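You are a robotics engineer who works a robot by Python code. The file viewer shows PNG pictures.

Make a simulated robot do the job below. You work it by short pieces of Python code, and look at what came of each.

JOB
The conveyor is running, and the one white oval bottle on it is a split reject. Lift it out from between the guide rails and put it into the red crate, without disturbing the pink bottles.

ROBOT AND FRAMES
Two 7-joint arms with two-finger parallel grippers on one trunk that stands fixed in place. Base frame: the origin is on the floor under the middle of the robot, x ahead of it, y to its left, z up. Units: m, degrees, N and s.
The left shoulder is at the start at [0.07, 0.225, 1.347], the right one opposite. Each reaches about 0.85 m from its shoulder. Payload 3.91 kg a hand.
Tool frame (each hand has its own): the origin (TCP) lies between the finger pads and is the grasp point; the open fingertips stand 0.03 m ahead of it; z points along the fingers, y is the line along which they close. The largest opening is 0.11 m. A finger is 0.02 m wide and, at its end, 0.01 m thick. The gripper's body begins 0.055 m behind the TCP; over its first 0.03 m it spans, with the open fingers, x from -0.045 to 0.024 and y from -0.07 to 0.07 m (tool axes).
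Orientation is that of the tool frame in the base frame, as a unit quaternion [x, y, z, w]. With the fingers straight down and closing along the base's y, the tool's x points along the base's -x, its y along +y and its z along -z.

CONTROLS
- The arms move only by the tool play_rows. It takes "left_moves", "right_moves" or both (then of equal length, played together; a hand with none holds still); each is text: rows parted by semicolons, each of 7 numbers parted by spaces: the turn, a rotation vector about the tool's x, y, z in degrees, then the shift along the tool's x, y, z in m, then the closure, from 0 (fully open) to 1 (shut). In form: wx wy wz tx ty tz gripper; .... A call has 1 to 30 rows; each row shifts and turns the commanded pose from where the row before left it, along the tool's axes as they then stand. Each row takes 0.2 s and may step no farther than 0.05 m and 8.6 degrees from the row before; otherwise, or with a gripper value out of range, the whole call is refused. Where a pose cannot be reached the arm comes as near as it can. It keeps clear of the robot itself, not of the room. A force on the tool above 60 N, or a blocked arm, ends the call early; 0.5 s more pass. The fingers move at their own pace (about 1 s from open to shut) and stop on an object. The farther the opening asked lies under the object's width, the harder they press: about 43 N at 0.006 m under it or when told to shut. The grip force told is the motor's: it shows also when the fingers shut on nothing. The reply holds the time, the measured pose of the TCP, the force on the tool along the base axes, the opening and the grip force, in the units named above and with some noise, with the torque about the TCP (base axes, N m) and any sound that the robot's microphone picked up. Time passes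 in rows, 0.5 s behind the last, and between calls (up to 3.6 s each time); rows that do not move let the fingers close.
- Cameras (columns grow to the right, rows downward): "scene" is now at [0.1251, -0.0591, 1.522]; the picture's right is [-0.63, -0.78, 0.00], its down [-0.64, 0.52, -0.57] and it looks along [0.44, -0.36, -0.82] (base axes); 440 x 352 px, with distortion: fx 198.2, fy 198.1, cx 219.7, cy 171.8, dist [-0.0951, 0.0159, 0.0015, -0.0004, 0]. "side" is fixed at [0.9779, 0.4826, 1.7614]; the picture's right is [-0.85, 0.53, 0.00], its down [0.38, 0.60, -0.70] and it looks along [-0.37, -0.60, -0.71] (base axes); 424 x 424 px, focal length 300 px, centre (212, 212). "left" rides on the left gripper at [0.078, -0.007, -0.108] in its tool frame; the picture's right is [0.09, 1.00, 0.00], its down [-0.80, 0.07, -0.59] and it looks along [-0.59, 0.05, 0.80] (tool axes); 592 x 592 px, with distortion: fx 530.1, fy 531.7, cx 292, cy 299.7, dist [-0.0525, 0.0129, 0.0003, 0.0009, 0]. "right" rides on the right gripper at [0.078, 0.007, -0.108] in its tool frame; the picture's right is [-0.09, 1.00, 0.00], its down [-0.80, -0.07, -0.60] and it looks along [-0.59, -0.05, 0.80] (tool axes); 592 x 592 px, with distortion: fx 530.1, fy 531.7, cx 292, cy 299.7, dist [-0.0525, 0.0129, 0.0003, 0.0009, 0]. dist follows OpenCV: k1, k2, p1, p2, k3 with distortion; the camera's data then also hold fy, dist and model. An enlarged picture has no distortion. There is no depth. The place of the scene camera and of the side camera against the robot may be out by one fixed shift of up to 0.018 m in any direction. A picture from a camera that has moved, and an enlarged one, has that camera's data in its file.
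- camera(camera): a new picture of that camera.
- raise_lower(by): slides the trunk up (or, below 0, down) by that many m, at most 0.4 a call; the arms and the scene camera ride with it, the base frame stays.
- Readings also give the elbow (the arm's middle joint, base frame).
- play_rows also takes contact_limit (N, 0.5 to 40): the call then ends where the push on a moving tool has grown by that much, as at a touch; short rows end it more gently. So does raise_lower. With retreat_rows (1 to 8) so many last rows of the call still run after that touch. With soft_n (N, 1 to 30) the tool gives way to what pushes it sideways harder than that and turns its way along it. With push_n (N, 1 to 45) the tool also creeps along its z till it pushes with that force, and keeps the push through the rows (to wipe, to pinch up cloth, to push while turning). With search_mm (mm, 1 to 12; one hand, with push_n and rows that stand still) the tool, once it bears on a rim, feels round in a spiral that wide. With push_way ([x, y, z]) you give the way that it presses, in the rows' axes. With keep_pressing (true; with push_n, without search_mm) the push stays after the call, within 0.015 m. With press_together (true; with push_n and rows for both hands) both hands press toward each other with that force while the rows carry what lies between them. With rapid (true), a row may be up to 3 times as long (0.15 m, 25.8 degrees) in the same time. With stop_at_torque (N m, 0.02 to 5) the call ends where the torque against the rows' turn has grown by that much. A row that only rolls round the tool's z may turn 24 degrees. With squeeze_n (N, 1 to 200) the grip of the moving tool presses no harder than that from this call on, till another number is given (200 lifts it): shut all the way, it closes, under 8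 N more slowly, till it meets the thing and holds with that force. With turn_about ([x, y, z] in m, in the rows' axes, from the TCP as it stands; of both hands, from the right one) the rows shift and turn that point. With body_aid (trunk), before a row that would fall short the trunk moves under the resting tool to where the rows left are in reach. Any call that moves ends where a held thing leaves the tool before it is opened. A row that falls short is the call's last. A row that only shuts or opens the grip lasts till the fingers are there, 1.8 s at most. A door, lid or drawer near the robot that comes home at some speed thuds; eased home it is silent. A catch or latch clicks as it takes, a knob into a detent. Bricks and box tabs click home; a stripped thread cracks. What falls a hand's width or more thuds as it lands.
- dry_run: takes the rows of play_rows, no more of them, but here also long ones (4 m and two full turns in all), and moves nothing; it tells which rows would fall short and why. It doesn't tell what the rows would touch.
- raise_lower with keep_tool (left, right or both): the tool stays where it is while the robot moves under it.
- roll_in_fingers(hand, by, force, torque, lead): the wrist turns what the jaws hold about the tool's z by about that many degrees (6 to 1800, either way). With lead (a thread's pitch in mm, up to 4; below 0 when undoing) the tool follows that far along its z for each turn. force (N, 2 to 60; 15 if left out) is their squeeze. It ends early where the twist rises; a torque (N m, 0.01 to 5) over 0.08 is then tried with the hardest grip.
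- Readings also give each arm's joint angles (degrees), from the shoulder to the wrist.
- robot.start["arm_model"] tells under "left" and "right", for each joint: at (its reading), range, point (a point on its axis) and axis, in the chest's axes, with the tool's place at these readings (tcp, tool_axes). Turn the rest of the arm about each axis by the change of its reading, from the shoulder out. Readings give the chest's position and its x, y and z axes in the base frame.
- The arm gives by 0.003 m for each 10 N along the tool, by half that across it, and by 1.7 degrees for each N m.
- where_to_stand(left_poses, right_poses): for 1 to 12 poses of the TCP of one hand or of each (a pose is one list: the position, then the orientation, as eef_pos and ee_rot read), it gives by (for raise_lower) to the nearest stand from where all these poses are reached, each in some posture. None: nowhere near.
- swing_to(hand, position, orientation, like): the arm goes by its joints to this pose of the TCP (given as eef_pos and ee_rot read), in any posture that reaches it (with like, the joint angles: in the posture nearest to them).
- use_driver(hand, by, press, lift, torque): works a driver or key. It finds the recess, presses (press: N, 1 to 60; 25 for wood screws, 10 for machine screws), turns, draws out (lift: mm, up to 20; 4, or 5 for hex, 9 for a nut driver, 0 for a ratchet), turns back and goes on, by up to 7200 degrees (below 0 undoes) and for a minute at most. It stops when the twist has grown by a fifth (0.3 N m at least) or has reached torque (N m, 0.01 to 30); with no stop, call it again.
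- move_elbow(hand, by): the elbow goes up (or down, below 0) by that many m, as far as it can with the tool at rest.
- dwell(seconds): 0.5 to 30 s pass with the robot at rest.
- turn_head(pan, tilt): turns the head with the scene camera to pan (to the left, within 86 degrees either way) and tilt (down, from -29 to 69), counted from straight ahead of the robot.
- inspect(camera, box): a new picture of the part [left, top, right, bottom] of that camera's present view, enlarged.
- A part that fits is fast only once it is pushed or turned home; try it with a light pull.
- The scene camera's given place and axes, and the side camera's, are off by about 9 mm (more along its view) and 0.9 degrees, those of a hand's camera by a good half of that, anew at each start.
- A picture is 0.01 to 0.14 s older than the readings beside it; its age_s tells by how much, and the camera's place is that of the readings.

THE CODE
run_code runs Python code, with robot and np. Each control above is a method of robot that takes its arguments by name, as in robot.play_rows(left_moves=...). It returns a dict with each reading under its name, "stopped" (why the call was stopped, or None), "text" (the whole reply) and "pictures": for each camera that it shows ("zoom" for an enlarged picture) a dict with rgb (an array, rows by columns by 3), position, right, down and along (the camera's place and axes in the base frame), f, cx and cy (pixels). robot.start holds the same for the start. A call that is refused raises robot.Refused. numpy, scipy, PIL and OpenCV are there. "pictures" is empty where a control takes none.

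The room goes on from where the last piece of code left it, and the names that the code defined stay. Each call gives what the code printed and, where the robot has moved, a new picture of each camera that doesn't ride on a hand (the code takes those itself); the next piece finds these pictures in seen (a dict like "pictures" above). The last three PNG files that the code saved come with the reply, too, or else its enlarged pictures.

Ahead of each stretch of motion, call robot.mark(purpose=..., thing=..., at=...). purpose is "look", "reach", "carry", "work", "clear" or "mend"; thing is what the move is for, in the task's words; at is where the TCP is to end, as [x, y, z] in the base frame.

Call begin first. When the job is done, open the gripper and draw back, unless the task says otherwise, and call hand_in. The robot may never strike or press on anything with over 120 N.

Request:
begin()

```text
The code runs in /workdir/runs/start0.
t: 0.0
left_eef_pos: [0.4439, 0.034, 1.3787]
left_ee_rot: [0.0, 1.0, 0.001, 0.0]
left_ft_force: [0.7, -0.6, 0.3]
left_moment: [0.02, -0.01, 0.01]
left_grip_width: 0.11
left_gripper_force: 0.0
left_joint angles: [150.8, 7.9, -118.1, 85.2, -83.7, 60.6, 154.8]
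left_elbow: [0.2246, 0.2518, 1.6026]
right_eef_pos: [0.4415, -0.4271, 1.351]
right_ee_rot: [0.0, 1.0, 0.001, -0.001]
right_ft_force: [-0.2, 0.0, 0.9]
right_moment: [-0.03, 0.02, -0.03]
right_grip_width: 0.1102
right_gripper_force: 0.0
right_joint angles: [-11.5, 145.6, 10.8, 87.7, -83.9, 54.2, 102.5]
right_elbow: [0.1408, -0.3932, 1.5868]
trunk travel left (down, up): [-0.842, 0.098]
chest position: [0.0049, -0.0017, 1.347]
chest axes: [[1.0, 0.0, -0.0035], [0.0, 1.0, 0.0015], [0.0035, -0.0015, 1.0]]
head pan, tilt: [-39.1, 54.8]
at 0 s; pictures: scene, side
```

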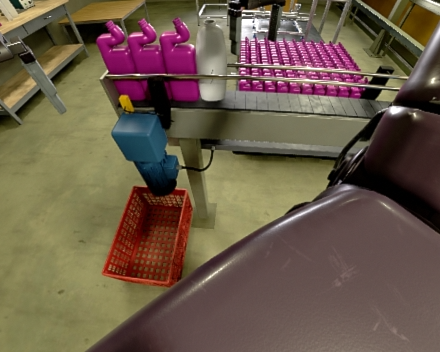

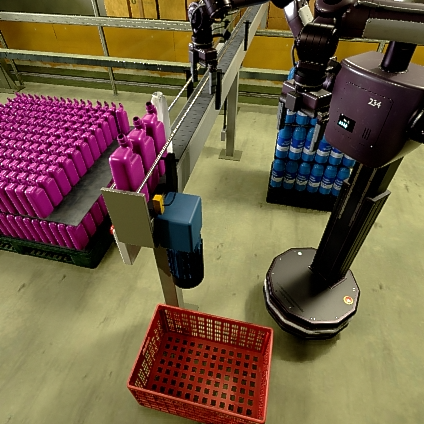

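```python
from PIL import Image
import json
print(robot.start.keys())
print(robot.start['text'])
for k,v in robot.start['pictures'].items():
    print(k,{a:b for a,b in v.items() if a!='rgb'})
print(robot.start['arm_model'])
def save(p,name,s=1):
    im=Image.fromarray(p['rgb'] if isinstance(p,dict) else p)
    if s!=1: im=im.resize((int(im.width*s),int(im.height*s)),Image.LANCZOS)
    im.save(name)
r1=robot.inspect(camera='scene',box=[90,0,270,144]); z1=r1['pictures']['zoom']; print(r1['text'], {a:b for a,b in z1.items() if a!='rgb'}, z1['rgb'].shape)
r2=robot.inspect(camera='side',box=[90,60,240,210]); z2=r2['pictures']['zoom']; print(r2['text'], {a:b for a,b in z2.items() if a!='rgb'}, z2['rgb'].shape)
save(z1,'a.png');save(z2,'b.png')
```

```text
dict_keys(['stopped', 'text', 't', 'left_eef_pos', 'left_ee_rot', 'left_ft_force', 'left_moment', 'left_grip_width', 'left_gripper_force', 'left_joint angles', 'left_elbow', 'right_eef_pos', 'right_ee_rot', 'right_ft_force', 'right_moment', 'right_grip_width', 'right_gripper_force', 'right_joint angles', 'right_elbow', 'trunk travel left (down, up)', 'chest position', 'chest axes', 'head pan, tilt', 'pictures', 'arm_model'])
t: 0.0
left_eef_pos: [0.4439, 0.034, 1.3787]
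left_ee_rot: [0.0, 1.0, 0.001, 0.0]
left_ft_force: [0.7, -0.6, 0.3]
left_moment: [0.02, -0.01, 0.01]
left_grip_width: 0.11
left_gripper_force: 0.0
left_joint angles: [150.8, 7.9, -118.1, 85.2, -83.7, 60.6, 154.8]
left_elbow: [0.2246, 0.2518, 1.6026]
right_eef_pos: [0.4415, -0.4271, 1.351]
right_ee_rot: [0.0, 1.0, 0.001, -0.001]
right_ft_force: [-0.2, 0.0, 0.9]
right_moment: [-0.03, 0.02, -0.03]
right_grip_width: 0.1102
right_gripper_force: 0.0
right_joint angles: [-11.5, 145.6, 10.8, 87.7, -83.9, 54.2, 102.5]
right_elbow: [0.1408, -0.3932, 1.5868]
trunk travel left (down, up): [-0.842, 0.098]
chest position: [0.0049, -0.0017, 1.347]
chest axes: [[1.0, 0.0, -0.0035], [0.0, 1.0, 0.0015], [0.0035, -0.0015, 1.0]]
head pan, tilt: [-39.1, 54.8]
scene {'position': array([ 0.1251, -0.0591,  1.522 ]), 'right': array([-0.631 , -0.7758,  0.001 ]), 'down': array([-0.6362,  0.5167, -0.5729]), 'along': array([ 0.4439, -0.3621, -0.8196]), 'f': 198.2, 'cx': 219.7, 'cy': 171.8, 'fy': 198.1, 'dist': array([-0.0951,  0.0159,  0.0015, -0.0004,  0.    ]), 'model': 'radial', 'age_s': 0.044}
right {'position': array([ 0.3651, -0.4206,  1.4582]), 'right': array([0.0889, 0.996 , 0.0022]), 'down': array([ 0.8008, -0.0729,  0.5944]), 'along': array([ 0.5922, -0.0511, -0.8041]), 'f': 530.1, 'cx': 292.0, 'cy': 299.7, 'fy': 531.7, 'dist': array([-0.0525,  0.0129,  0.0003,  0.0009,  0.    ]), 'model': 'radial', 'age_s': 0.04}
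left {'position': array([0.3653, 0.0261, 1.4868]), 'right': array([-0.0876,  0.9961,  0.0028]), 'down': array([0.8022, 0.0689, 0.5931]), 'along': array([ 0.5906,  0.0541, -0.8051]), 'f': 530.1, 'cx': 292.0, 'cy': 299.7, 'fy': 531.7, 'dist': array([-0.0525,  0.0129,  0.0003,  0.0009,  0.    ]), 'model': 'radial', 'age_s': 0.025}
side {'position': array([0.9779, 0.4826, 1.7614]), 'right': array([-0.848 ,  0.5299,  0.    ]), 'down': array([ 0.3768,  0.6029, -0.7032]), 'along': array([-0.3727, -0.5964, -0.711 ]), 'f': 300.3, 'cx': 212.0, 'cy': 212.0, 'age_s': 0.035}
{'left': {'at': [150.84, 7.9, -118.14, 85.24, -83.74, 60.6, 154.79], 'range': [[-66.0, 170.0], [-23.0, 147.0], [-147.0, 147.0], [2.0, 144.0], [-84.0, 84.0], [-115.0, 115.0], [-172.0, 172.0]], 'point': [[0.0653, 0.1571, 0.0002], [0.0653, 0.2271, 0.0001], [0.1084, 0.2396, 0.0781], [0.2186, 0.2512, 0.2576], [0.3726, 0.0106, 0.2612], [0.4319, 0.0384, 0.2247], [0.4322, 0.0382, 0.1697]], 'axis': [[0.0, -1.0, 0.0015], [-0.875, 0.0007, 0.4842], [-0.4796, -0.1388, -0.8665], [0.7402, 0.4664, -0.4844], [-0.4388, -0.2108, -0.8735], [-0.4258, 0.9048, -0.0045], [-0.0062, 0.0021, 1.0]], 'slides': [False, False, False, False, False, False, False], 'tcp': [0.4331, 0.038, 0.0347], 'tool_axes': [[-1.0, 0.0001, -0.0062], [0.0001, 1.0, -0.0021], [0.0062, -0.0021, -1.0]]}, 'right': {'at': [-11.54, 145.57, 10.81, 87.69, -83.88, 54.16, 102.5], 'range': [[-66.0, 170.0], [-23.0, 147.0], [-147.0, 147.0], [2.0, 144.0], [-84.0, 84.0], [-115.0, 115.0], [-172.0, 172.0]], 'point': [[0.0653, -0.1529, 0.0007], [0.0653, -0.2229, 0.0008], [0.0799, -0.2737, 0.0736], [0.1336, -0.3891, 0.2419], [0.4181, -0.363, 0.242], [0.4316, -0.4224, 0.1982], [0.4319, -0.4225, 0.1432]], 'axis': [[0.0, -1.0, 0.0015], [-0.9805, 0.0003, 0.1966], [0.1622, -0.5642, 0.8096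], [-0.0747, 0.8111, 0.5802], [0.1223, -0.5699, 0.8125], [0.9761, 0.2173, 0.0055], [0.006, -0.002, -1.0]], 'slides': [False, False, False, False, False, False, False], 'tcp': [0.4327, -0.4228, 0.0082], 'tool_axes': [[-1.0, -0.0009, -0.006], [-0.0009, 1.0, -0.002], [0.006, -0.002, -1.0]]}}
2.12 times; it has an f, cx and cy of its own {'position': array([ 0.1251, -0.0591,  1.522 ]), 'right': array([-0.631 , -0.7758,  0.001 ]), 'down': array([-0.6362,  0.5167, -0.5729]), 'along': array([ 0.4439, -0.3621, -0.8196]), 'f': 420.3, 'cx': 315.9, 'cy': 409.9, 'age_s': 0.044} (351, 440, 3)
2.83 times; it has an f, cx and cy of its own {'position': array([0.9779, 0.4826, 1.7614]), 'right': array([-0.848 ,  0.5299,  0.    ]), 'down': array([ 0.3768,  0.6029, -0.7032]), 'along': array([-0.3727, -0.5964, -0.711 ]), 'f': 848.8, 'cx': 344.9, 'cy': 429.7, 'age_s': 0.035} (424, 424, 3)
at 0 s; pictures: a.png, b.png
```

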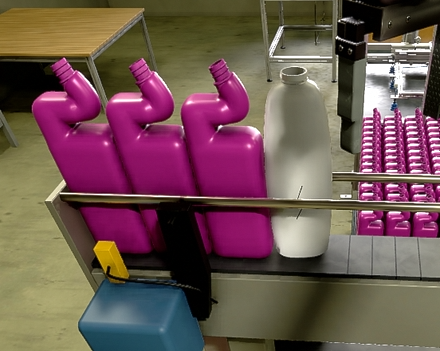

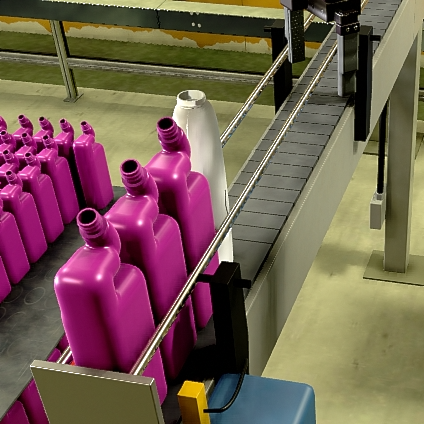

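```python
P0=robot.start['pictures']
save(P0['right'],'a.png',1.5);save(P0['left'],'b.png',1.5)
r3=robot.inspect(camera='side',box=[140,0,300,160]); z3=r3['pictures']['zoom']; print(r3['text'])
save(z3,'c.png',2)
```

```text
2.65 times; it has an f, cx and cy of its own
at 0 s; pictures: a.png, b.png, c.png
```

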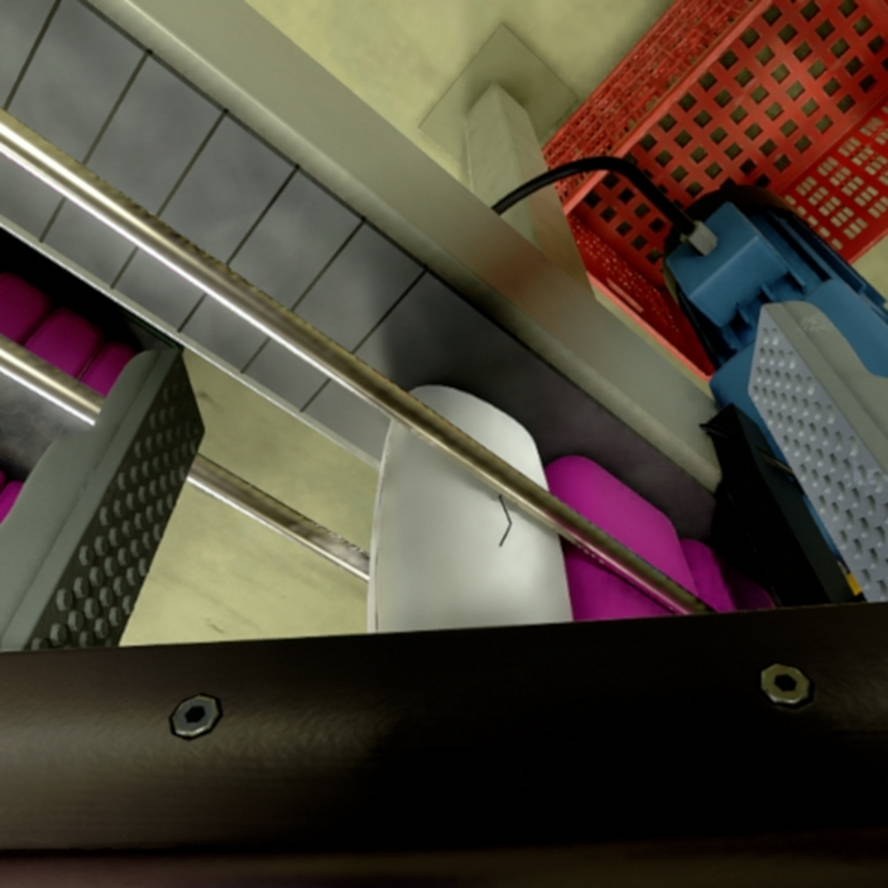

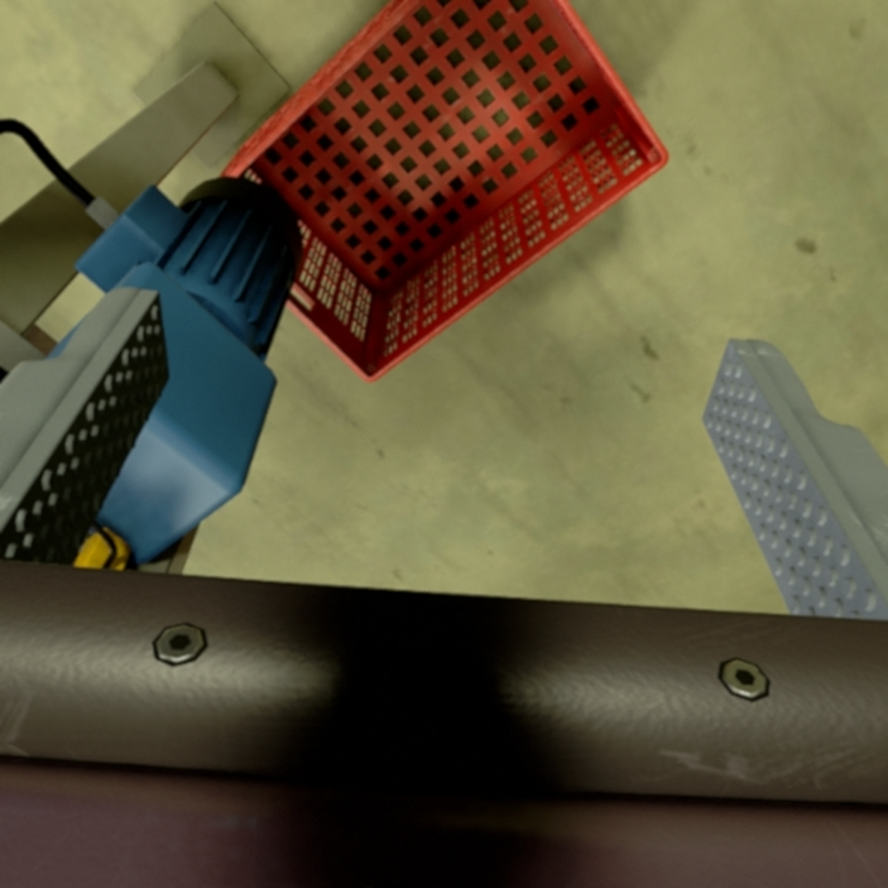

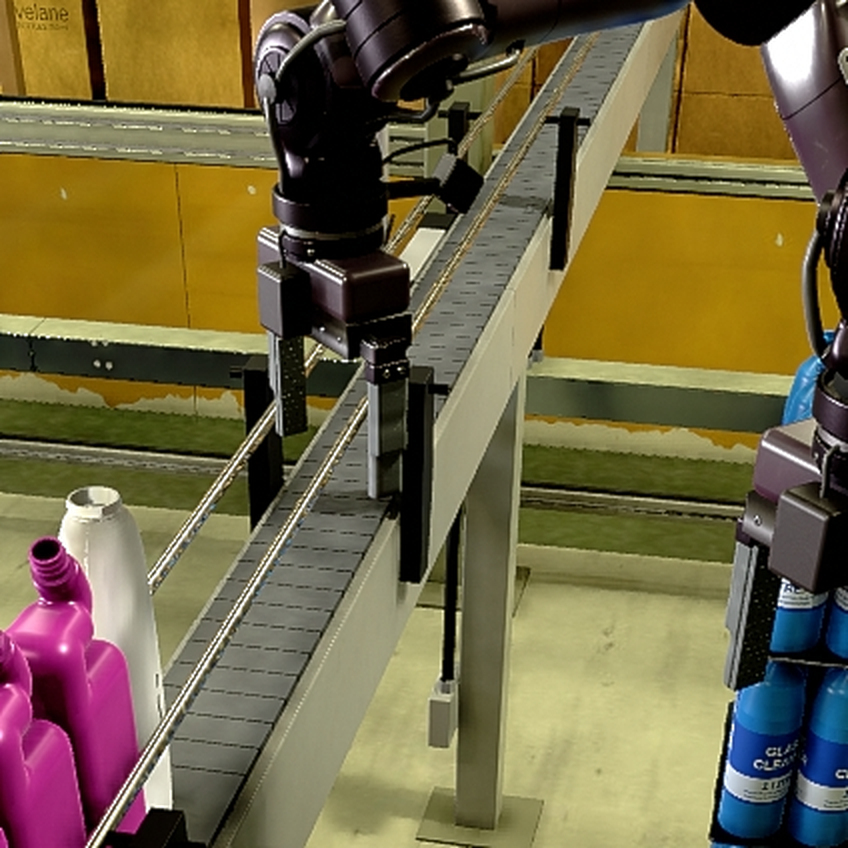

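```python
import cv2
from scipy.spatial.transform import Rotation as Rot
def ray(p,u,v):
    fx=p['f'];fy=p.get('fy',fx)
    if p.get('dist') is not None:
        K=np.array([[fx,0,p['cx']],[0,fy,p['cy']],[0,0,1]])
        x,y=cv2.undistortPoints(np.array([[[u,v]]],float),K,np.array(p['dist'],float)).ravel()
    else:
        x=(u-p['cx'])/fx;y=(v-p['cy'])/fy
    d=x*np.array(p['right'])+y*np.array(p['down'])+np.array(p['along'])
    return np.array(p['position']),d/np.linalg.norm(d)
def proj(p,X):
    X=np.atleast_2d(np.array(X,float))-np.array(p['position'])
    c=np.stack([X@np.array(p['right']),X@np.array(p['down']),X@np.array(p['along'])],1)
    fx=p['f'];fy=p.get('fy',fx)
    K=np.array([[fx,0,p['cx']],[0,fy,p['cy']],[0,0,1]])
    d=np.array(p['dist'],float) if p.get('dist') is not None else np.zeros(5)
    return cv2.projectPoints(c,np.zeros(3),np.zeros(3),K,d)[0].reshape(-1,2)
def tri(*rs):
    A=np.zeros((3,3));b=np.zeros(3)
    for o,d in rs:
        M=np.eye(3)-np.outer(d,d);A+=M;b+=M@o
    X=np.linalg.solve(A,b)
    return X,[round(float(np.linalg.norm(np.cross(X-o,d))),4) for o,d in rs]
def onz(r,z):
    o,d=r;return o+d*(z-o[2])/d[2]
np.set_printoptions(precision=4,suppress=True)
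print(tri(ray(z1,293,73),ray(z2,191,97)))
print(tri(ray(z1,218,65),ray(z2,167,124)))
print(tri(ray(z1,138,65),ray(z2,130,168)))
print(tri(ray(z1,60,64),ray(z2,88,216)))
za=robot.inspect(camera='scene',box=[160,10,280,106])['pictures']['zoom']
zb=robot.inspect(camera='side',box=[125,80,195,150])['pictures']['zoom']
save(za,'a.png',2.5);save(zb,'b.png',2)
```

```text
(array([ 0.62  , -0.4255,  1.3389]), [0.0029, 0.0029])
(array([ 0.6774, -0.3587,  1.3469]), [0.0018, 0.0018])
(array([ 0.7469, -0.2898,  1.3453]), [0.0003, 0.0003])
(array([ 0.8142, -0.2207,  1.3459]), [0.0019, 0.0019])
at 0 s; pictures: a.png, b.png
```

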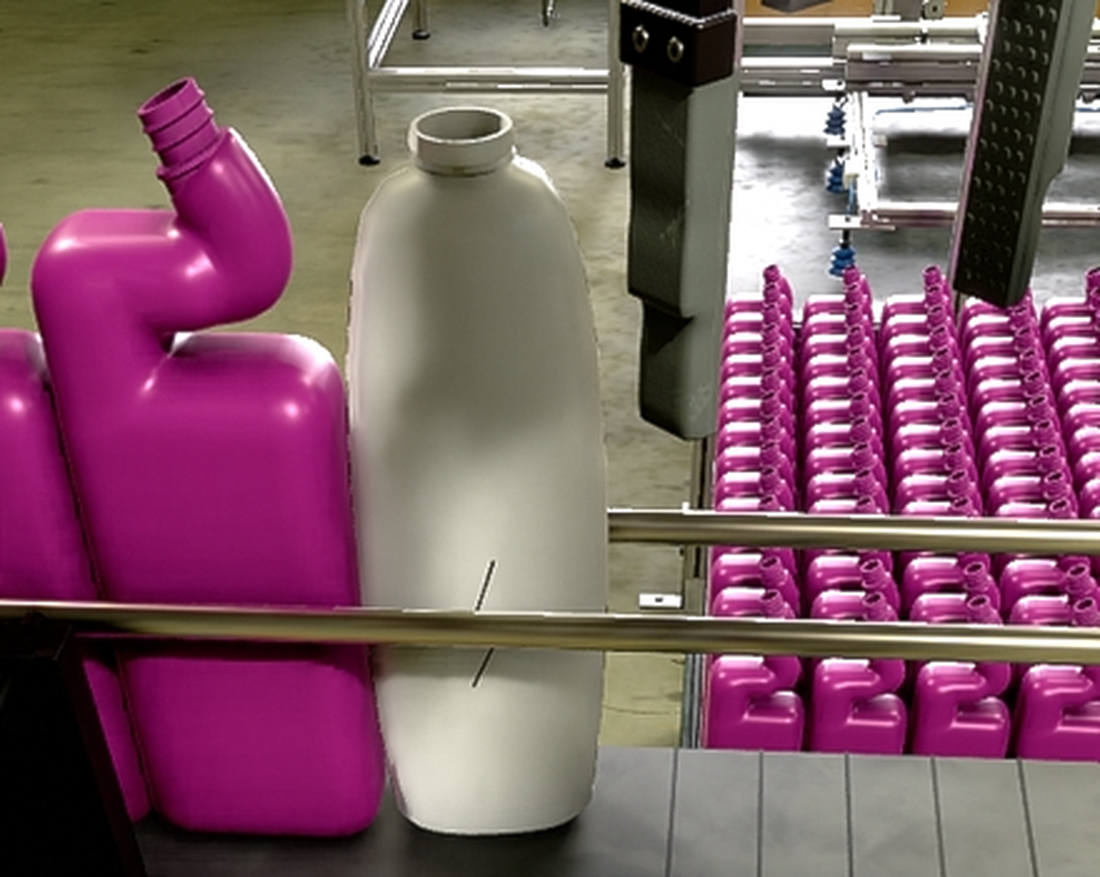

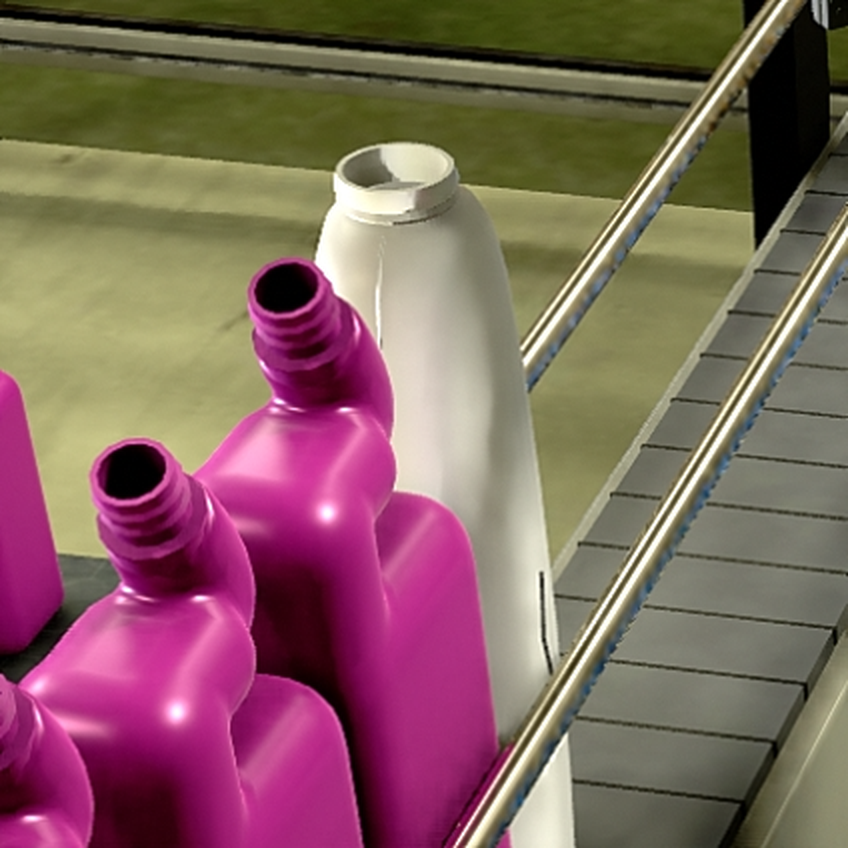

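```python
zc=robot.inspect(camera='scene',box=[80,170,230,290])['pictures']['zoom']
zd=robot.inspect(camera='side',box=[120,264,280,424])['pictures']['zoom']
ze=robot.inspect(camera='side',box=[90,170,230,310])['pictures']['zoom']
save(zc,'a.png',2.5);save(zd,'b.png',2);save(ze,'c.png',2)
```

```text
at 0 s; pictures: a.png, b.png, c.png
```

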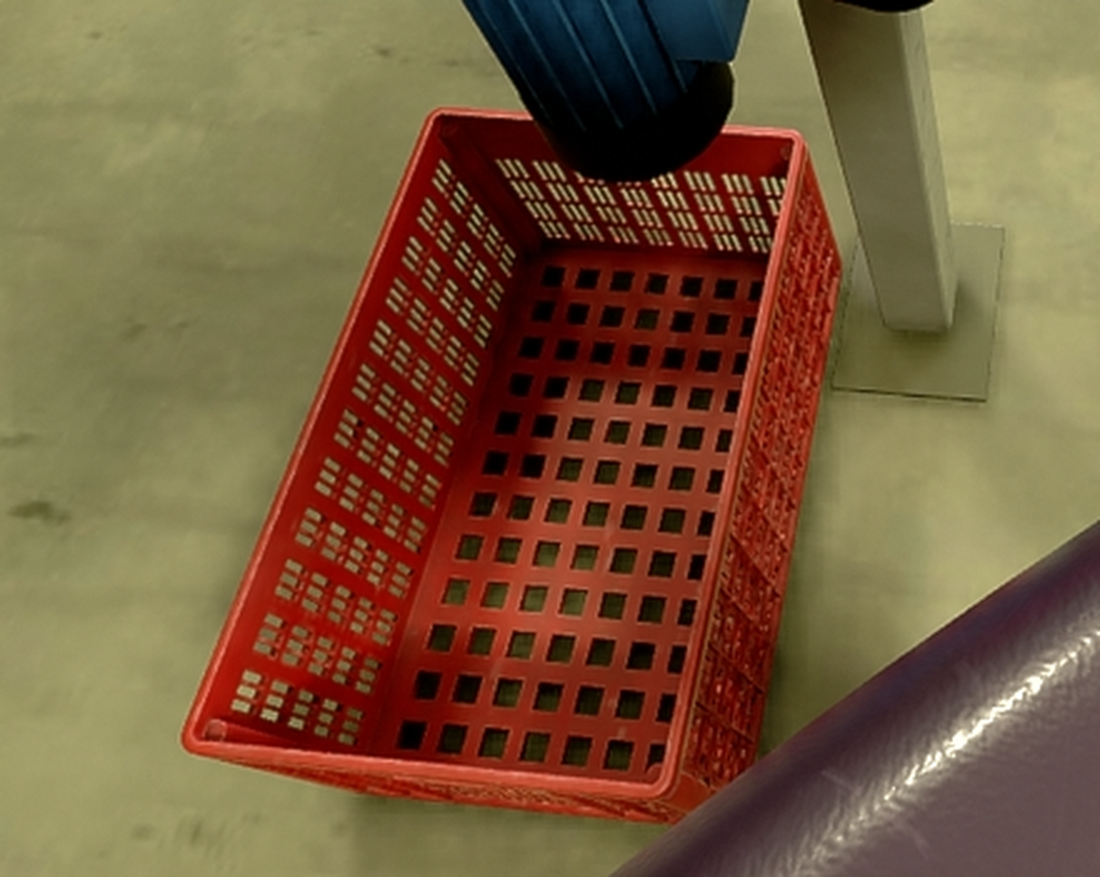

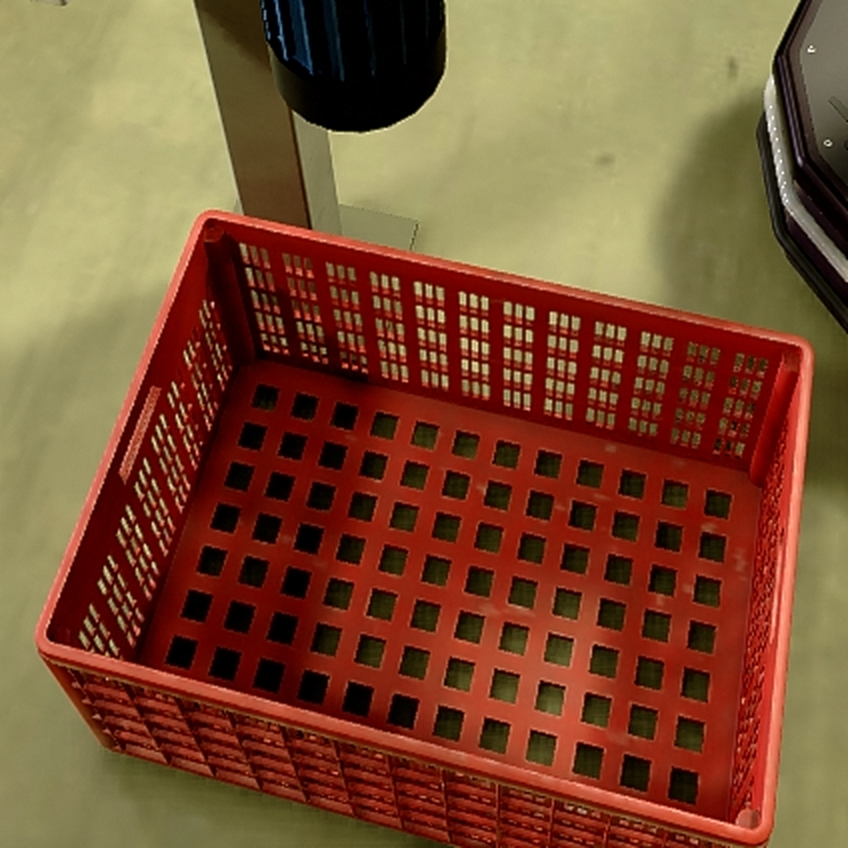

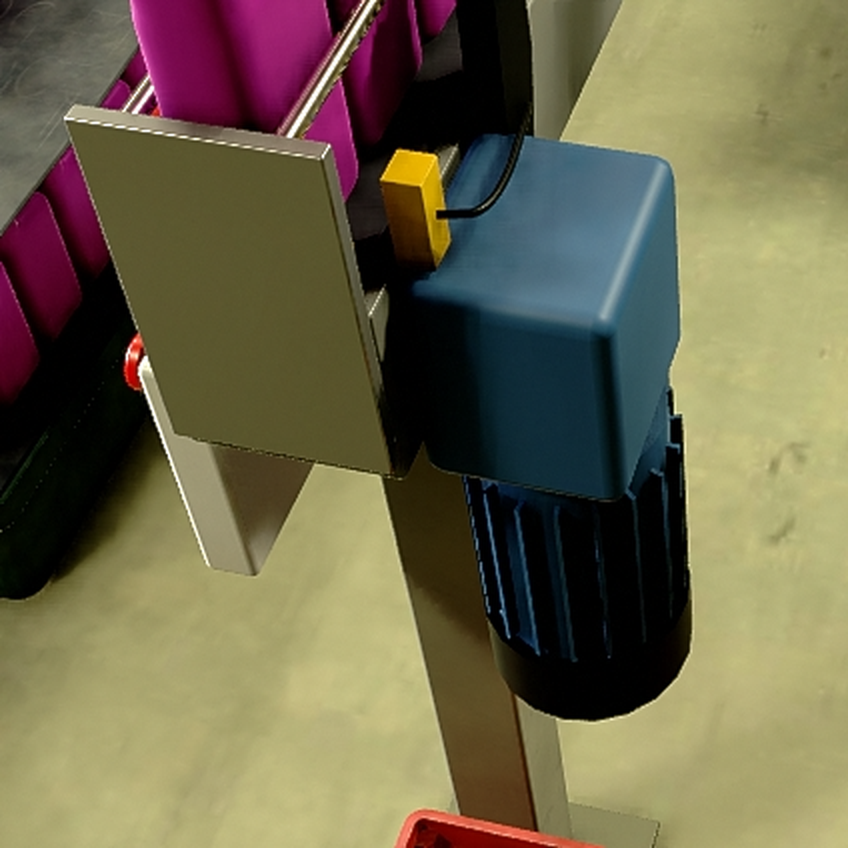

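```python
zf=robot.inspect(camera='scene',box=[80,65,245,197])['pictures']['zoom']
zg=robot.inspect(camera='side',box=[170,45,240,115])['pictures']['zoom']
zh=robot.inspect(camera='side',box=[260,70,350,160])['pictures']['zoom']
save(zf,'a.png',2.5);save(zg,'b.png',2);save(zh,'c.png',2)
```

```text
at 0 s; pictures: a.png, b.png, c.png
```

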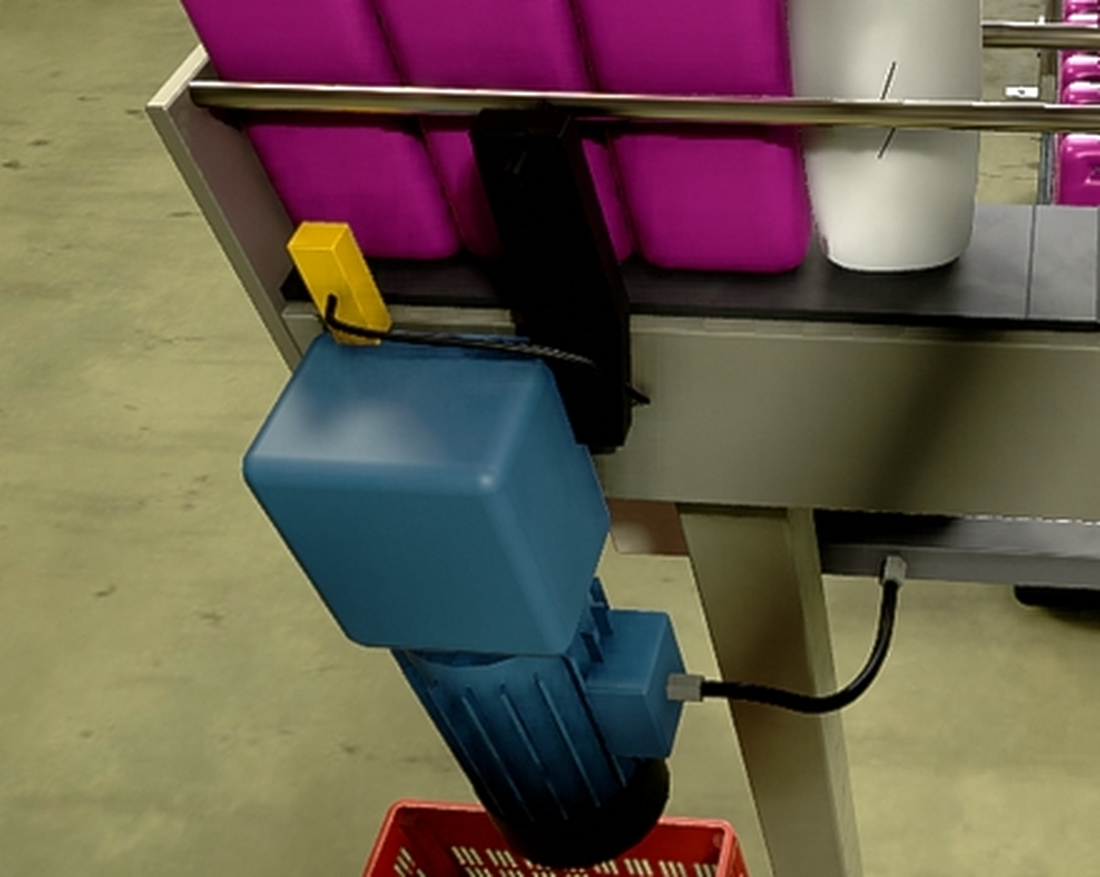

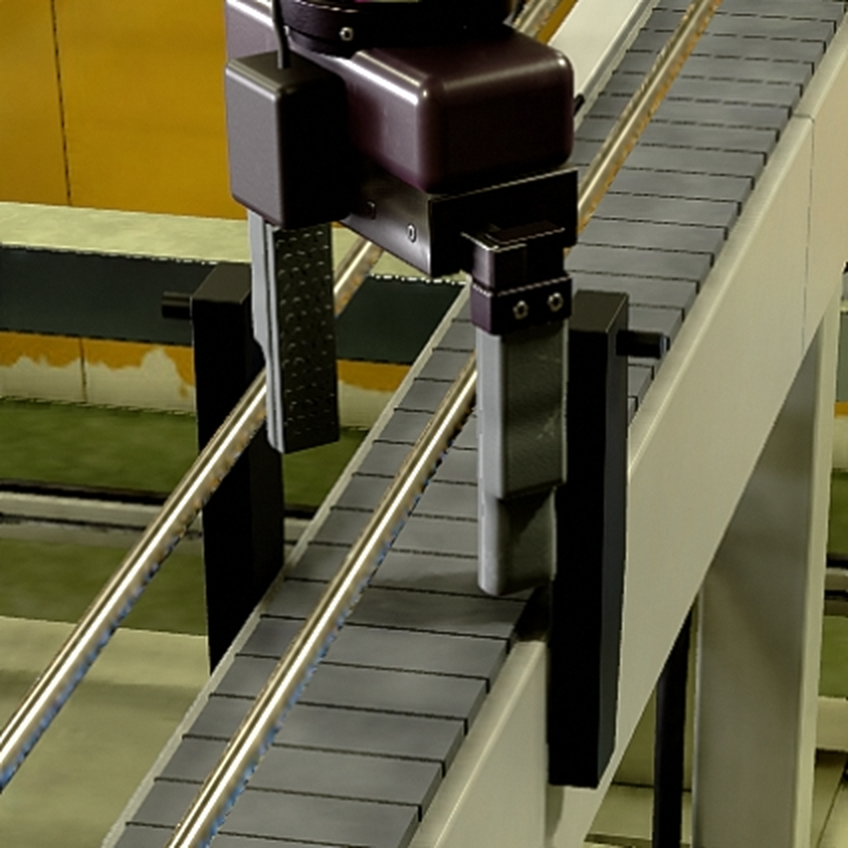

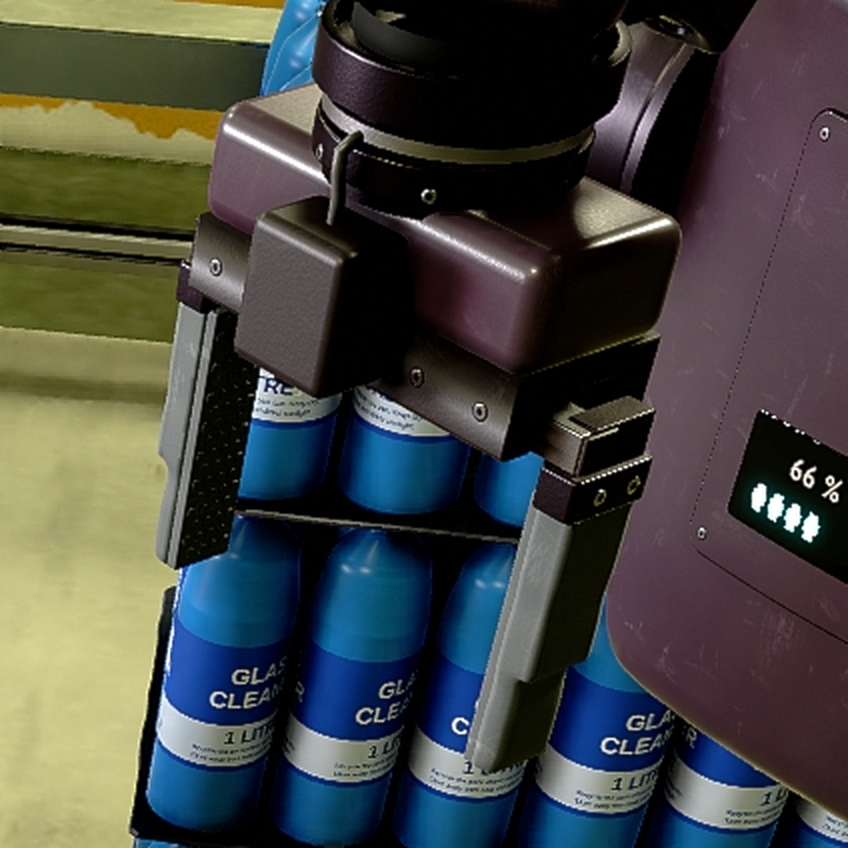

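```python
from scipy.optimize import least_squares
PL=P0['left'];PR=P0['right']
views={'za':(za,'scene',2.5),'zc':(zc,'scene',2.5),'zf':(zf,'scene',2.5),'z1':(z1,'scene',1),'zb':(zb,'side',2),'zd':(zd,'side',2),'ze':(ze,'side',2),'zg':(zg,'side',2),'zh':(zh,'side',2),'z2':(z2,'side',1),'L':(PL,'left',1.5),'R':(PR,'right',1.5)}
obs={'A':[('zc',802,131),('zd',204,210)],'B':[('zc',434,109),('zd',36,648),('L',372,380)],'C':[('zc',182,749),('zd',768,843),('L',668,158)],'D':[('zc',667,796),('zd',812,341)],
'hB':[('zc',552,276),('zd',180,652),('L',381,270)],'hC':[('zc',410,735),('zd',683,785),('L',591,103)],
'p1':[('zc',832,388),('zd',417,221),('L',289,92)],'p2':[('zc',987,400),('L',217,3),('R',503,24)],'p3':[('zc',1004,227),('L',135,92),('R',419,127)],
'ct':[('za',493,561),('zb',541,572),('R',500,546)],
'wm':[('za',462,124),('zb',395,167)],'pm3':[('za',165,93),('zb',286,287)],'pm2':[('z1',138,64),('zb',133,470)],'pm1':[('z1',59,63),('z2',88,216)],
'ys':[('zf',319,236),('ze',410,166)],'es':[('zf',147,106),('ze',322,158)],
'gb1':[('zf',486,481),('ze',662,164)],'gb2':[('zf',250,462),('ze',603,326)],
's1':[('za',641,39),('zg',521,309)],'s2':[('za',675,48),('zg',556,301)],
'fr':[('za',981,297),('zg',311,447)],'fl':[('zh',202,560)]}
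known={'fr':np.array([0.4415,-0.4821,1.321]),'fl':np.array([0.4439,-0.021,1.3487])}
cams=['scene','side','left','right']
def corr(p,d):
    q=dict(p);Rm=Rot.from_rotvec(d[3:]).as_matrix()
    q['position']=np.array(p['position'])+d[:3]
    for k in('right','down','along'):q[k]=Rm@np.array(p[k])
    return q
names=list(obs)
X0=[known[n] if n in known else tri(*[ray(views[v][0],u/views[v][2],w/views[v][2]) for v,u,w in obs[n]])[0] for n in names]
def res(x,verbose=False):
    D={c:x[6*i:6*i+6] for i,c in enumerate(cams)};X=x[24:].reshape(-1,3);r=[]
    V={k:corr(v[0],D[v[1]]) for k,v in views.items()}
    for n,P in zip(names,X):
        for v,u,w in obs[n]:
            s=views[v][2];e=proj(V[v],P)[0]-np.array([u,w])/s
            r+=list(e/1.0)
            if verbose:print(n,v,e.round(1),end='; ')
        if n in known:r+=list((P-known[n])/0.0015)
        if n in('p1','p2','p3'):r.append((P[2]-0.008)/0.005)
    Xd=dict(zip(names,X))
    off=np.array([0.4439,0.034,1.3787])-np.array([0.4415,-0.4271,1.351])
    r+=list(proj(V['zh'],Xd['s1']+off)[0]-np.array([600,497])/2)
    r+=list(proj(V['zh'],Xd['s2']+off)[0]-np.array([633,485])/2)
    r.append(((Xd['s1'][0]+Xd['s2'][0])/2-0.4415)/0.001)
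    for a,b in(('A','B'),('B','C'),('C','D'),('pm1','pm3'),('pm2','pm3'),('hB','hC')):r.append((Xd[a][2]-Xd[b][2])/0.002)
    for c in cams:
        k=1 if c in('scene','side') else .55
        r+=list(D[c][:3]/(0.008*k))+list(D[c][3:]/np.radians(0.7*k))
    return np.array(r)
sol=least_squares(res,np.r_[np.zeros(24),np.ravel(X0)],loss='soft_l1',x_scale=0.01)
res(sol.x,True);print()
DC={c:sol.x[6*i:6*i+6] for i,c in enumerate(cams)}
for c in cams:print(c,DC[c][:3],np.degrees(DC[c][3:]))
XD=dict(zip(names,sol.x[24:].reshape(-1,3)))
for n in names:print(n,XD[n])
V={k:corr(v[0],DC[v[1]]) for k,v in views.items()}
def rr(v,u,w):return ray(V[v],u/views[v][2],w/views[v][2])
```

```text
A zc [0.5 1.6]; A zd [-0.7  0.2]; B zc [-0.2  1.1]; B zd [-0.3 -0.6]; B L [0.3 0.7]; C zc [-0.   0.4]; C zd [-0.6 -0.6]; C L [1.7 0.5]; D zc [0.  0.5]; D zd [-0.6  0. ]; hB zc [ 0.6 -2.3]; hB zd [2.8 0.5]; hB L [-0.3  0.7]; hC zc [ 0. -2.]; hC zd [2.4 0.5]; hC L [-0.9 -0.3]; p1 zc [-0.  -0.5]; p1 zd [-0.2 37.5]; p1 L [ -0.6 -11.1]; p2 zc [-0.4 -0.2]; p2 L [-0.2  0. ]; p2 R [ 0.  -0.3]; p3 zc [0.2 0.1]; p3 L [ 0.3 -0.1]; p3 R [-0.2  0.3]; ct za [-0.2  0.2]; ct zb [-0.  -0.2]; ct R [-0.1 -0.1]; wm za [-0.  0.]; wm zb [-0. -0.]; pm3 za [0.  0.3]; pm3 zb [-0.1 -0. ]; pm2 z1 [ 0.1 -0.8]; pm2 zb [0.1 0.2]; pm1 z1 [ 0.2 -0.8]; pm1 z2 [0.2 0.5]; ys zf [ 0.1 -0.3]; ys ze [0.2 0.2]; es zf [-0.1  0.2]; es ze [-0.1 -0.1]; gb1 zf [ 0.3 -0.8]; gb1 ze [0.4 0.5]; gb2 zf [-0.4  2.1]; gb2 ze [-0.7 -0.6]; s1 za [ 0.2 -0.4]; s1 zg [0.3 0.1]; s2 za [-0.1  0.2]; s2 zg [ 0.1 -0.3]; fr za [-0.4  0.6]; fr zg [-0.1 -0.8]; fl zh [-0.1 -0.1]; 
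scene [-0.0032  0.0063 -0.0119] [ 0.5787 -1.0016 -1.2909]
side [ 0.0056  0.009  -0.0009] [-0.4417 -0.1621 -0.3182]
left [-0.0011 -0.0009  0.0093] [-0.551  -0.0383 -0.2801]
right [-0.0031 -0.0036 -0.0019] [-0.2692  0.2459 -0.061 ]
A [ 0.817  -0.3156  0.3115]
B [ 1.0974 -0.0369  0.3106]
C [0.6779 0.3858 0.3103]
D [0.3969 0.1072 0.3105]
hB [ 0.9976 -0.0424  0.0724]
hC [0.661  0.298  0.0725]
p1 [ 0.647  -0.2011  0.1357]
p2 [ 0.5683 -0.3402  0.0072]
p3 [ 0.7202 -0.4948  0.0088]
ct [ 0.5916 -0.4197  1.2127]
wm [ 0.6146 -0.4334  1.3352]
pm3 [ 0.6758 -0.3646  1.344 ]
pm2 [ 0.7444 -0.298   1.3429]
pm1 [ 0.8142 -0.2282  1.3434]
ys [ 0.7637 -0.1733  1.1443]
es [ 0.8167 -0.1358  1.2043]
gb1 [ 0.6209 -0.1693  1.0783]
gb2 [ 0.7093 -0.0812  1.0789]
s1 [ 0.4472 -0.3543  1.3998]
s2 [ 0.4364 -0.3541  1.4   ]
fr [ 0.4414 -0.4824  1.3207]
fl [ 0.4437 -0.0206  1.3486]
at 0 s; pictures: none, as the robot has not moved
```

```python
obs['p1']=[('zc',832,388),('L',289,92)]
obs['p2'].append(('zd',417,221))
obs['hB']=[('zc',552,276),('L',381,270)];obs['hC']=[('zc',410,735),('L',591,103)]
obs['gb2']=[('zf',250,466),('ze',603,326)]
sol=least_squares(res,sol.x,loss='soft_l1',x_scale=0.01)
res(sol.x,True);print()
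DC={c:sol.x[6*i:6*i+6] for i,c in enumerate(cams)}
for c in cams:print(c,DC[c][:3],np.degrees(DC[c][3:]))
XD=dict(zip(names,sol.x[24:].reshape(-1,3)))
for n in names:print(n,XD[n])
V={k:corr(v[0],DC[v[1]]) for k,v in views.items()}
u_=XD['pm1']-XD['pm3'];u_[2]=0;u_/=np.linalg.norm(u_);print('dir',np.degrees(np.arctan2(u_[1],u_[0])))
# rails as plane intersections
def plane(v,a,b):
    o,d1=rr(v,*a);_,d2=rr(v,*b);n=np.cross(d1,d2);n/=np.linalg.norm(n);return n,n@o
def line(pls,near):
    N=np.array([p[0] for p in pls]);c=np.array([p[1] for p in pls])
    d=np.linalg.svd(N)[2][-1];d*=np.sign(d[0])
    X=np.linalg.lstsq(np.vstack([N,d]),np.r_[c,d@near],rcond=None)[0]
    return X,d,N@X-c
W=XD['wm']
l1=line([plane('za',(0,616),(1100,644)),plane('zb',(465,848),(848,228)),plane('R',(0,127),(700,608))],W);print(l1)
l2=line([plane('za',(610,526),(1100,537)),plane('zb',(527,370),(788,0)),plane('R',(0,353),(368,568))],W);print(l2)
U=np.array([l1[1][0],l1[1][1],0]);U/=np.linalg.norm(U);N=np.array([-U[1],U[0],0]);print(U,N)
def onplane(r,P,n):
    o,d=r;return o+d*((P-o)@n)/(d@n)
def loc(X):return np.array([(X-W)@U,(X-W)@N,X[2]])
print('rails',loc(l1[0]),loc(l2[0]))
for a in [(410,125),(513,125),(415,165),(515,155),(370,200),(560,195),(353,280),(585,280),(348,400),(603,400),(357,550),(608,550),(380,720),(602,700),(397,795),(594,795),(291,260),(345,380),(235,130)]:
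    print(a,loc(onplane(rr('za',*a),W,N)))
print('bottom front',loc(onplane(rr('za',495,834),W+N*0.02,N)))
for a in [(334,180),(459,178),(316,255),(490,220),(512,290),(528,400),(548,560),(574,800)]:
    print('zb',a,loc(onplane(rr('zb',*a),W,U)))
```

```text
A zc [0.5 1. ]; A zd [-0.5  0.3]; B zc [-0.2  0.6]; B zd [ 0.2 -0. ]; B L [-0.8  0.7]; C zc [ 0.  -0.5]; C zd [ 0.2 -0.2]; C L [0.5 0.2]; D zc [-0.  0.]; D zd [-0. -0.]; hB zc [ 0.6 -0.2]; hB L [0.7 0.1]; hC zc [-0.3 -0.1]; hC L [-0.2 -0.2]; p1 zc [ 0.  -1.8]; p1 L [ 0.7 -0.7]; p2 zc [-0.5 -0.1]; p2 L [-1.   0.1]; p2 R [-0.1 -0.3]; p2 zd [0.3 0.4]; p3 zc [0.  0.5]; p3 L [-0.2 -0. ]; p3 R [0.1 0.3]; ct za [-0.2 -0. ]; ct zb [ 0.  -0.1]; ct R [-0.1 -0.1]; wm za [ 0.  -0.1]; wm zb [0.  0.1]; pm3 za [-0.   0.5]; pm3 zb [-0.1 -0.1]; pm2 z1 [ 0.  -0.4]; pm2 zb [0.1 0.1]; pm1 z1 [ 0.1 -0.3]; pm1 z2 [0.1 0.2]; ys zf [ 0.1 -0.2]; ys ze [0.1 0.1]; es zf [-0.2  0.5]; es ze [-0.2 -0.3]; gb1 zf [ 0.2 -0.7]; gb1 ze [0.4 0.4]; gb2 zf [-0.3  0.9]; gb2 ze [-0.5 -0.5]; s1 za [ 0.2 -0.4]; s1 zg [0.1 0.2]; s2 za [-0.   0.2]; s2 zg [-0.1 -0.2]; fr za [-0.1  0.3]; fr zg [-0.  -0.3]; fl zh [-0.1  0. ]; 
scene [-0.0033  0.0027 -0.0117] [ 0.7354 -1.0166 -1.0384]
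side [ 0.0033  0.0087 -0.0037] [-0.5169 -0.0568 -0.1924]
left [-0.0004 -0.0012  0.0087] [-0.3796 -0.027  -0.113 ]
right [-0.0029 -0.0035 -0.0021] [-0.1288  0.1943 -0.026 ]
A [ 0.8147 -0.3122  0.3204]
B [ 1.0923 -0.0337  0.3195]
C [0.6745 0.3847 0.3189]
D [0.3956 0.1067 0.3188]
hB [ 1.005  -0.0348  0.0517]
hC [0.6648 0.3087 0.0517]
p1 [ 0.7001 -0.2142  0.0074]
p2 [ 0.5696 -0.3368  0.0084]
p3 [ 0.722  -0.4904  0.0082]
ct [ 0.5913 -0.4189  1.2134]
wm [ 0.6144 -0.4329  1.3353]
pm3 [ 0.6753 -0.364   1.344 ]
pm2 [ 0.7436 -0.2973  1.3428]
pm1 [ 0.8131 -0.2273  1.3434]
ys [ 0.7625 -0.1725  1.1452]
es [ 0.8154 -0.1349  1.205 ]
gb1 [ 0.6201 -0.169   1.0795]
gb2 [ 0.7079 -0.0807  1.0797]
s1 [ 0.4471 -0.3548  1.3998]
s2 [ 0.4363 -0.3545  1.4   ]
fr [ 0.4417 -0.4821  1.3209]
fl [ 0.4436 -0.0208  1.3489]
dir 44.76061334893834
(array([ 0.5815, -0.4   ,  1.1995]), array([ 0.7083,  0.7059, -0.0005]), array([-0.0002,  0.0015,  0.0013]))
(array([ 0.6359, -0.454 ,  1.1996]), array([0.7065, 0.7077, 0.0018]), array([-0.0001, -0.0005, -0.0005]))
[0.7083 0.7059 0.    ] [-0.7059  0.7083  0.    ]
rails [-0.0001  0.0465  1.1995] [ 0.0003 -0.0302  1.1996]
(410, 125) [0.0165 0.     1.3349]
(513, 125) [-0.016   0.      1.3351]
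(415, 165) [0.0158 0.     1.3246]
(515, 155) [-0.0164  0.      1.3274]
(370, 200) [0.0314 0.     1.3151]
(560, 195) [-0.0305  0.      1.3169]
(353, 280) [ 0.0397 -0.      1.2926]
(585, 280) [-0.0386 -0.      1.2934]
(348, 400) [ 0.046  -0.      1.2556]
(603, 400) [-0.0449  0.      1.257 ]
(357, 550) [0.0489 0.     1.2031]
(608, 550) [-0.0472  0.      1.2053]
(380, 720) [ 0.0475 -0.      1.1333]
(602, 700) [-0.0455 -0.      1.1451]
(397, 795) [0.0437 0.     1.0984]
(594, 795) [-0.0424  0.      1.1016]
(291, 260) [0.0601 0.     1.2982]
(345, 380) [ 0.0463 -0.      1.262 ]
(235, 130) [0.0727 0.     1.3334]
bottom front [-0.0012  0.02    1.0946]
zb (334, 180) [-0.     -0.0184  1.33  ]
zb (459, 178) [-0.      0.0183  1.3339]
zb (316, 255) [-0.     -0.0271  1.3079]
zb (490, 220) [0.     0.0258 1.3229]
zb (512, 290) [0.     0.0299 1.3034]
zb (528, 400) [-0.      0.0309  1.2711]
zb (548, 560) [0.     0.0314 1.2213]
zb (574, 800) [-0.      0.031   1.1398]
at 0 s; pictures: none, as the robot has not moved
```

```python
Z=np.array([0,0,1.])
def wp(u,n,z):return np.array([W[0],W[1],0])+u*U+n*N+z*Z
def ori(tilt,yaw=0):
    t=np.radians(tilt);z=np.sin(t)*U-np.cos(t)*Z;y=N;x=np.cross(y,z)
    return Rot.from_euler('z',yaw,degrees=True)*Rot.from_matrix(np.c_[x,y,z])
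def rows_from(p0,R0,poses):
    out=[];p=np.array(p0,float);R=R0
    for q,Q,g in poses:
        w=np.degrees((R.inv()*Q).as_rotvec());t=R.inv().apply(np.array(q)-p)
        out.append(' '.join('%.5f'%v for v in [*w,*t,g]));p=np.array(q,float);R=Q
    return '; '.join(out)
def pose(r,h):return np.array(r[h+'_eef_pos']),Rot.from_quat(r[h+'_ee_rot'])
last=robot.start
p0,R0=pose(last,'right')
for tilt in(20,30,40,50):
    Rg=ori(tilt);G=wp(-0.005,0.002,1.295);zt=Rg.apply([0,0,1])
    ps=[(G-0.09*zt,Rg,0),(G,Rg,0),(wp(-0.02,0.005,1.45),Rg,0),(wp(0.0,0.2,1.45),Rg,0)]
    print(tilt,robot.dry_run(right_moves=rows_from(p0,R0,ps))['text'])
    for u,n in((0.38,0.42),(0.42,0.40)):
        print('  ',u,n,robot.where_to_stand(right_poses=[list(wp(u,n,0.21))+list(Rg.as_quat())])['text'])
```

```text
20 right hand would fall short: row 1, 3, 4 (row 1: joint 2, 5 at its end (1 is at the shoulder); short by 0.027 m and 8.0 degrees; another posture of the arm reaches the last pose; with body_aid the robot looks for a place from which the rows are in reach)
   0.38 0.42 by: -0.8
   0.42 0.4 by: None
30 right hand would fall short: row 3 (row 3: joint 2 at its end (1 is at the shoulder); short by 0.028 m and 0.0 degrees; another posture of the arm reaches the last pose; with body_aid the robot looks for a place from which the rows are in reach)
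   0.38 0.42 by: -0.8
   0.42 0.4 by: -0.8
40 every row is in reach
   0.38 0.42 by: -0.8
   0.42 0.4 by: -0.8
50 every row is in reach
   0.38 0.42 by: -0.8
   0.42 0.4 by: -0.8
at 0 s; pictures: scene, side
```

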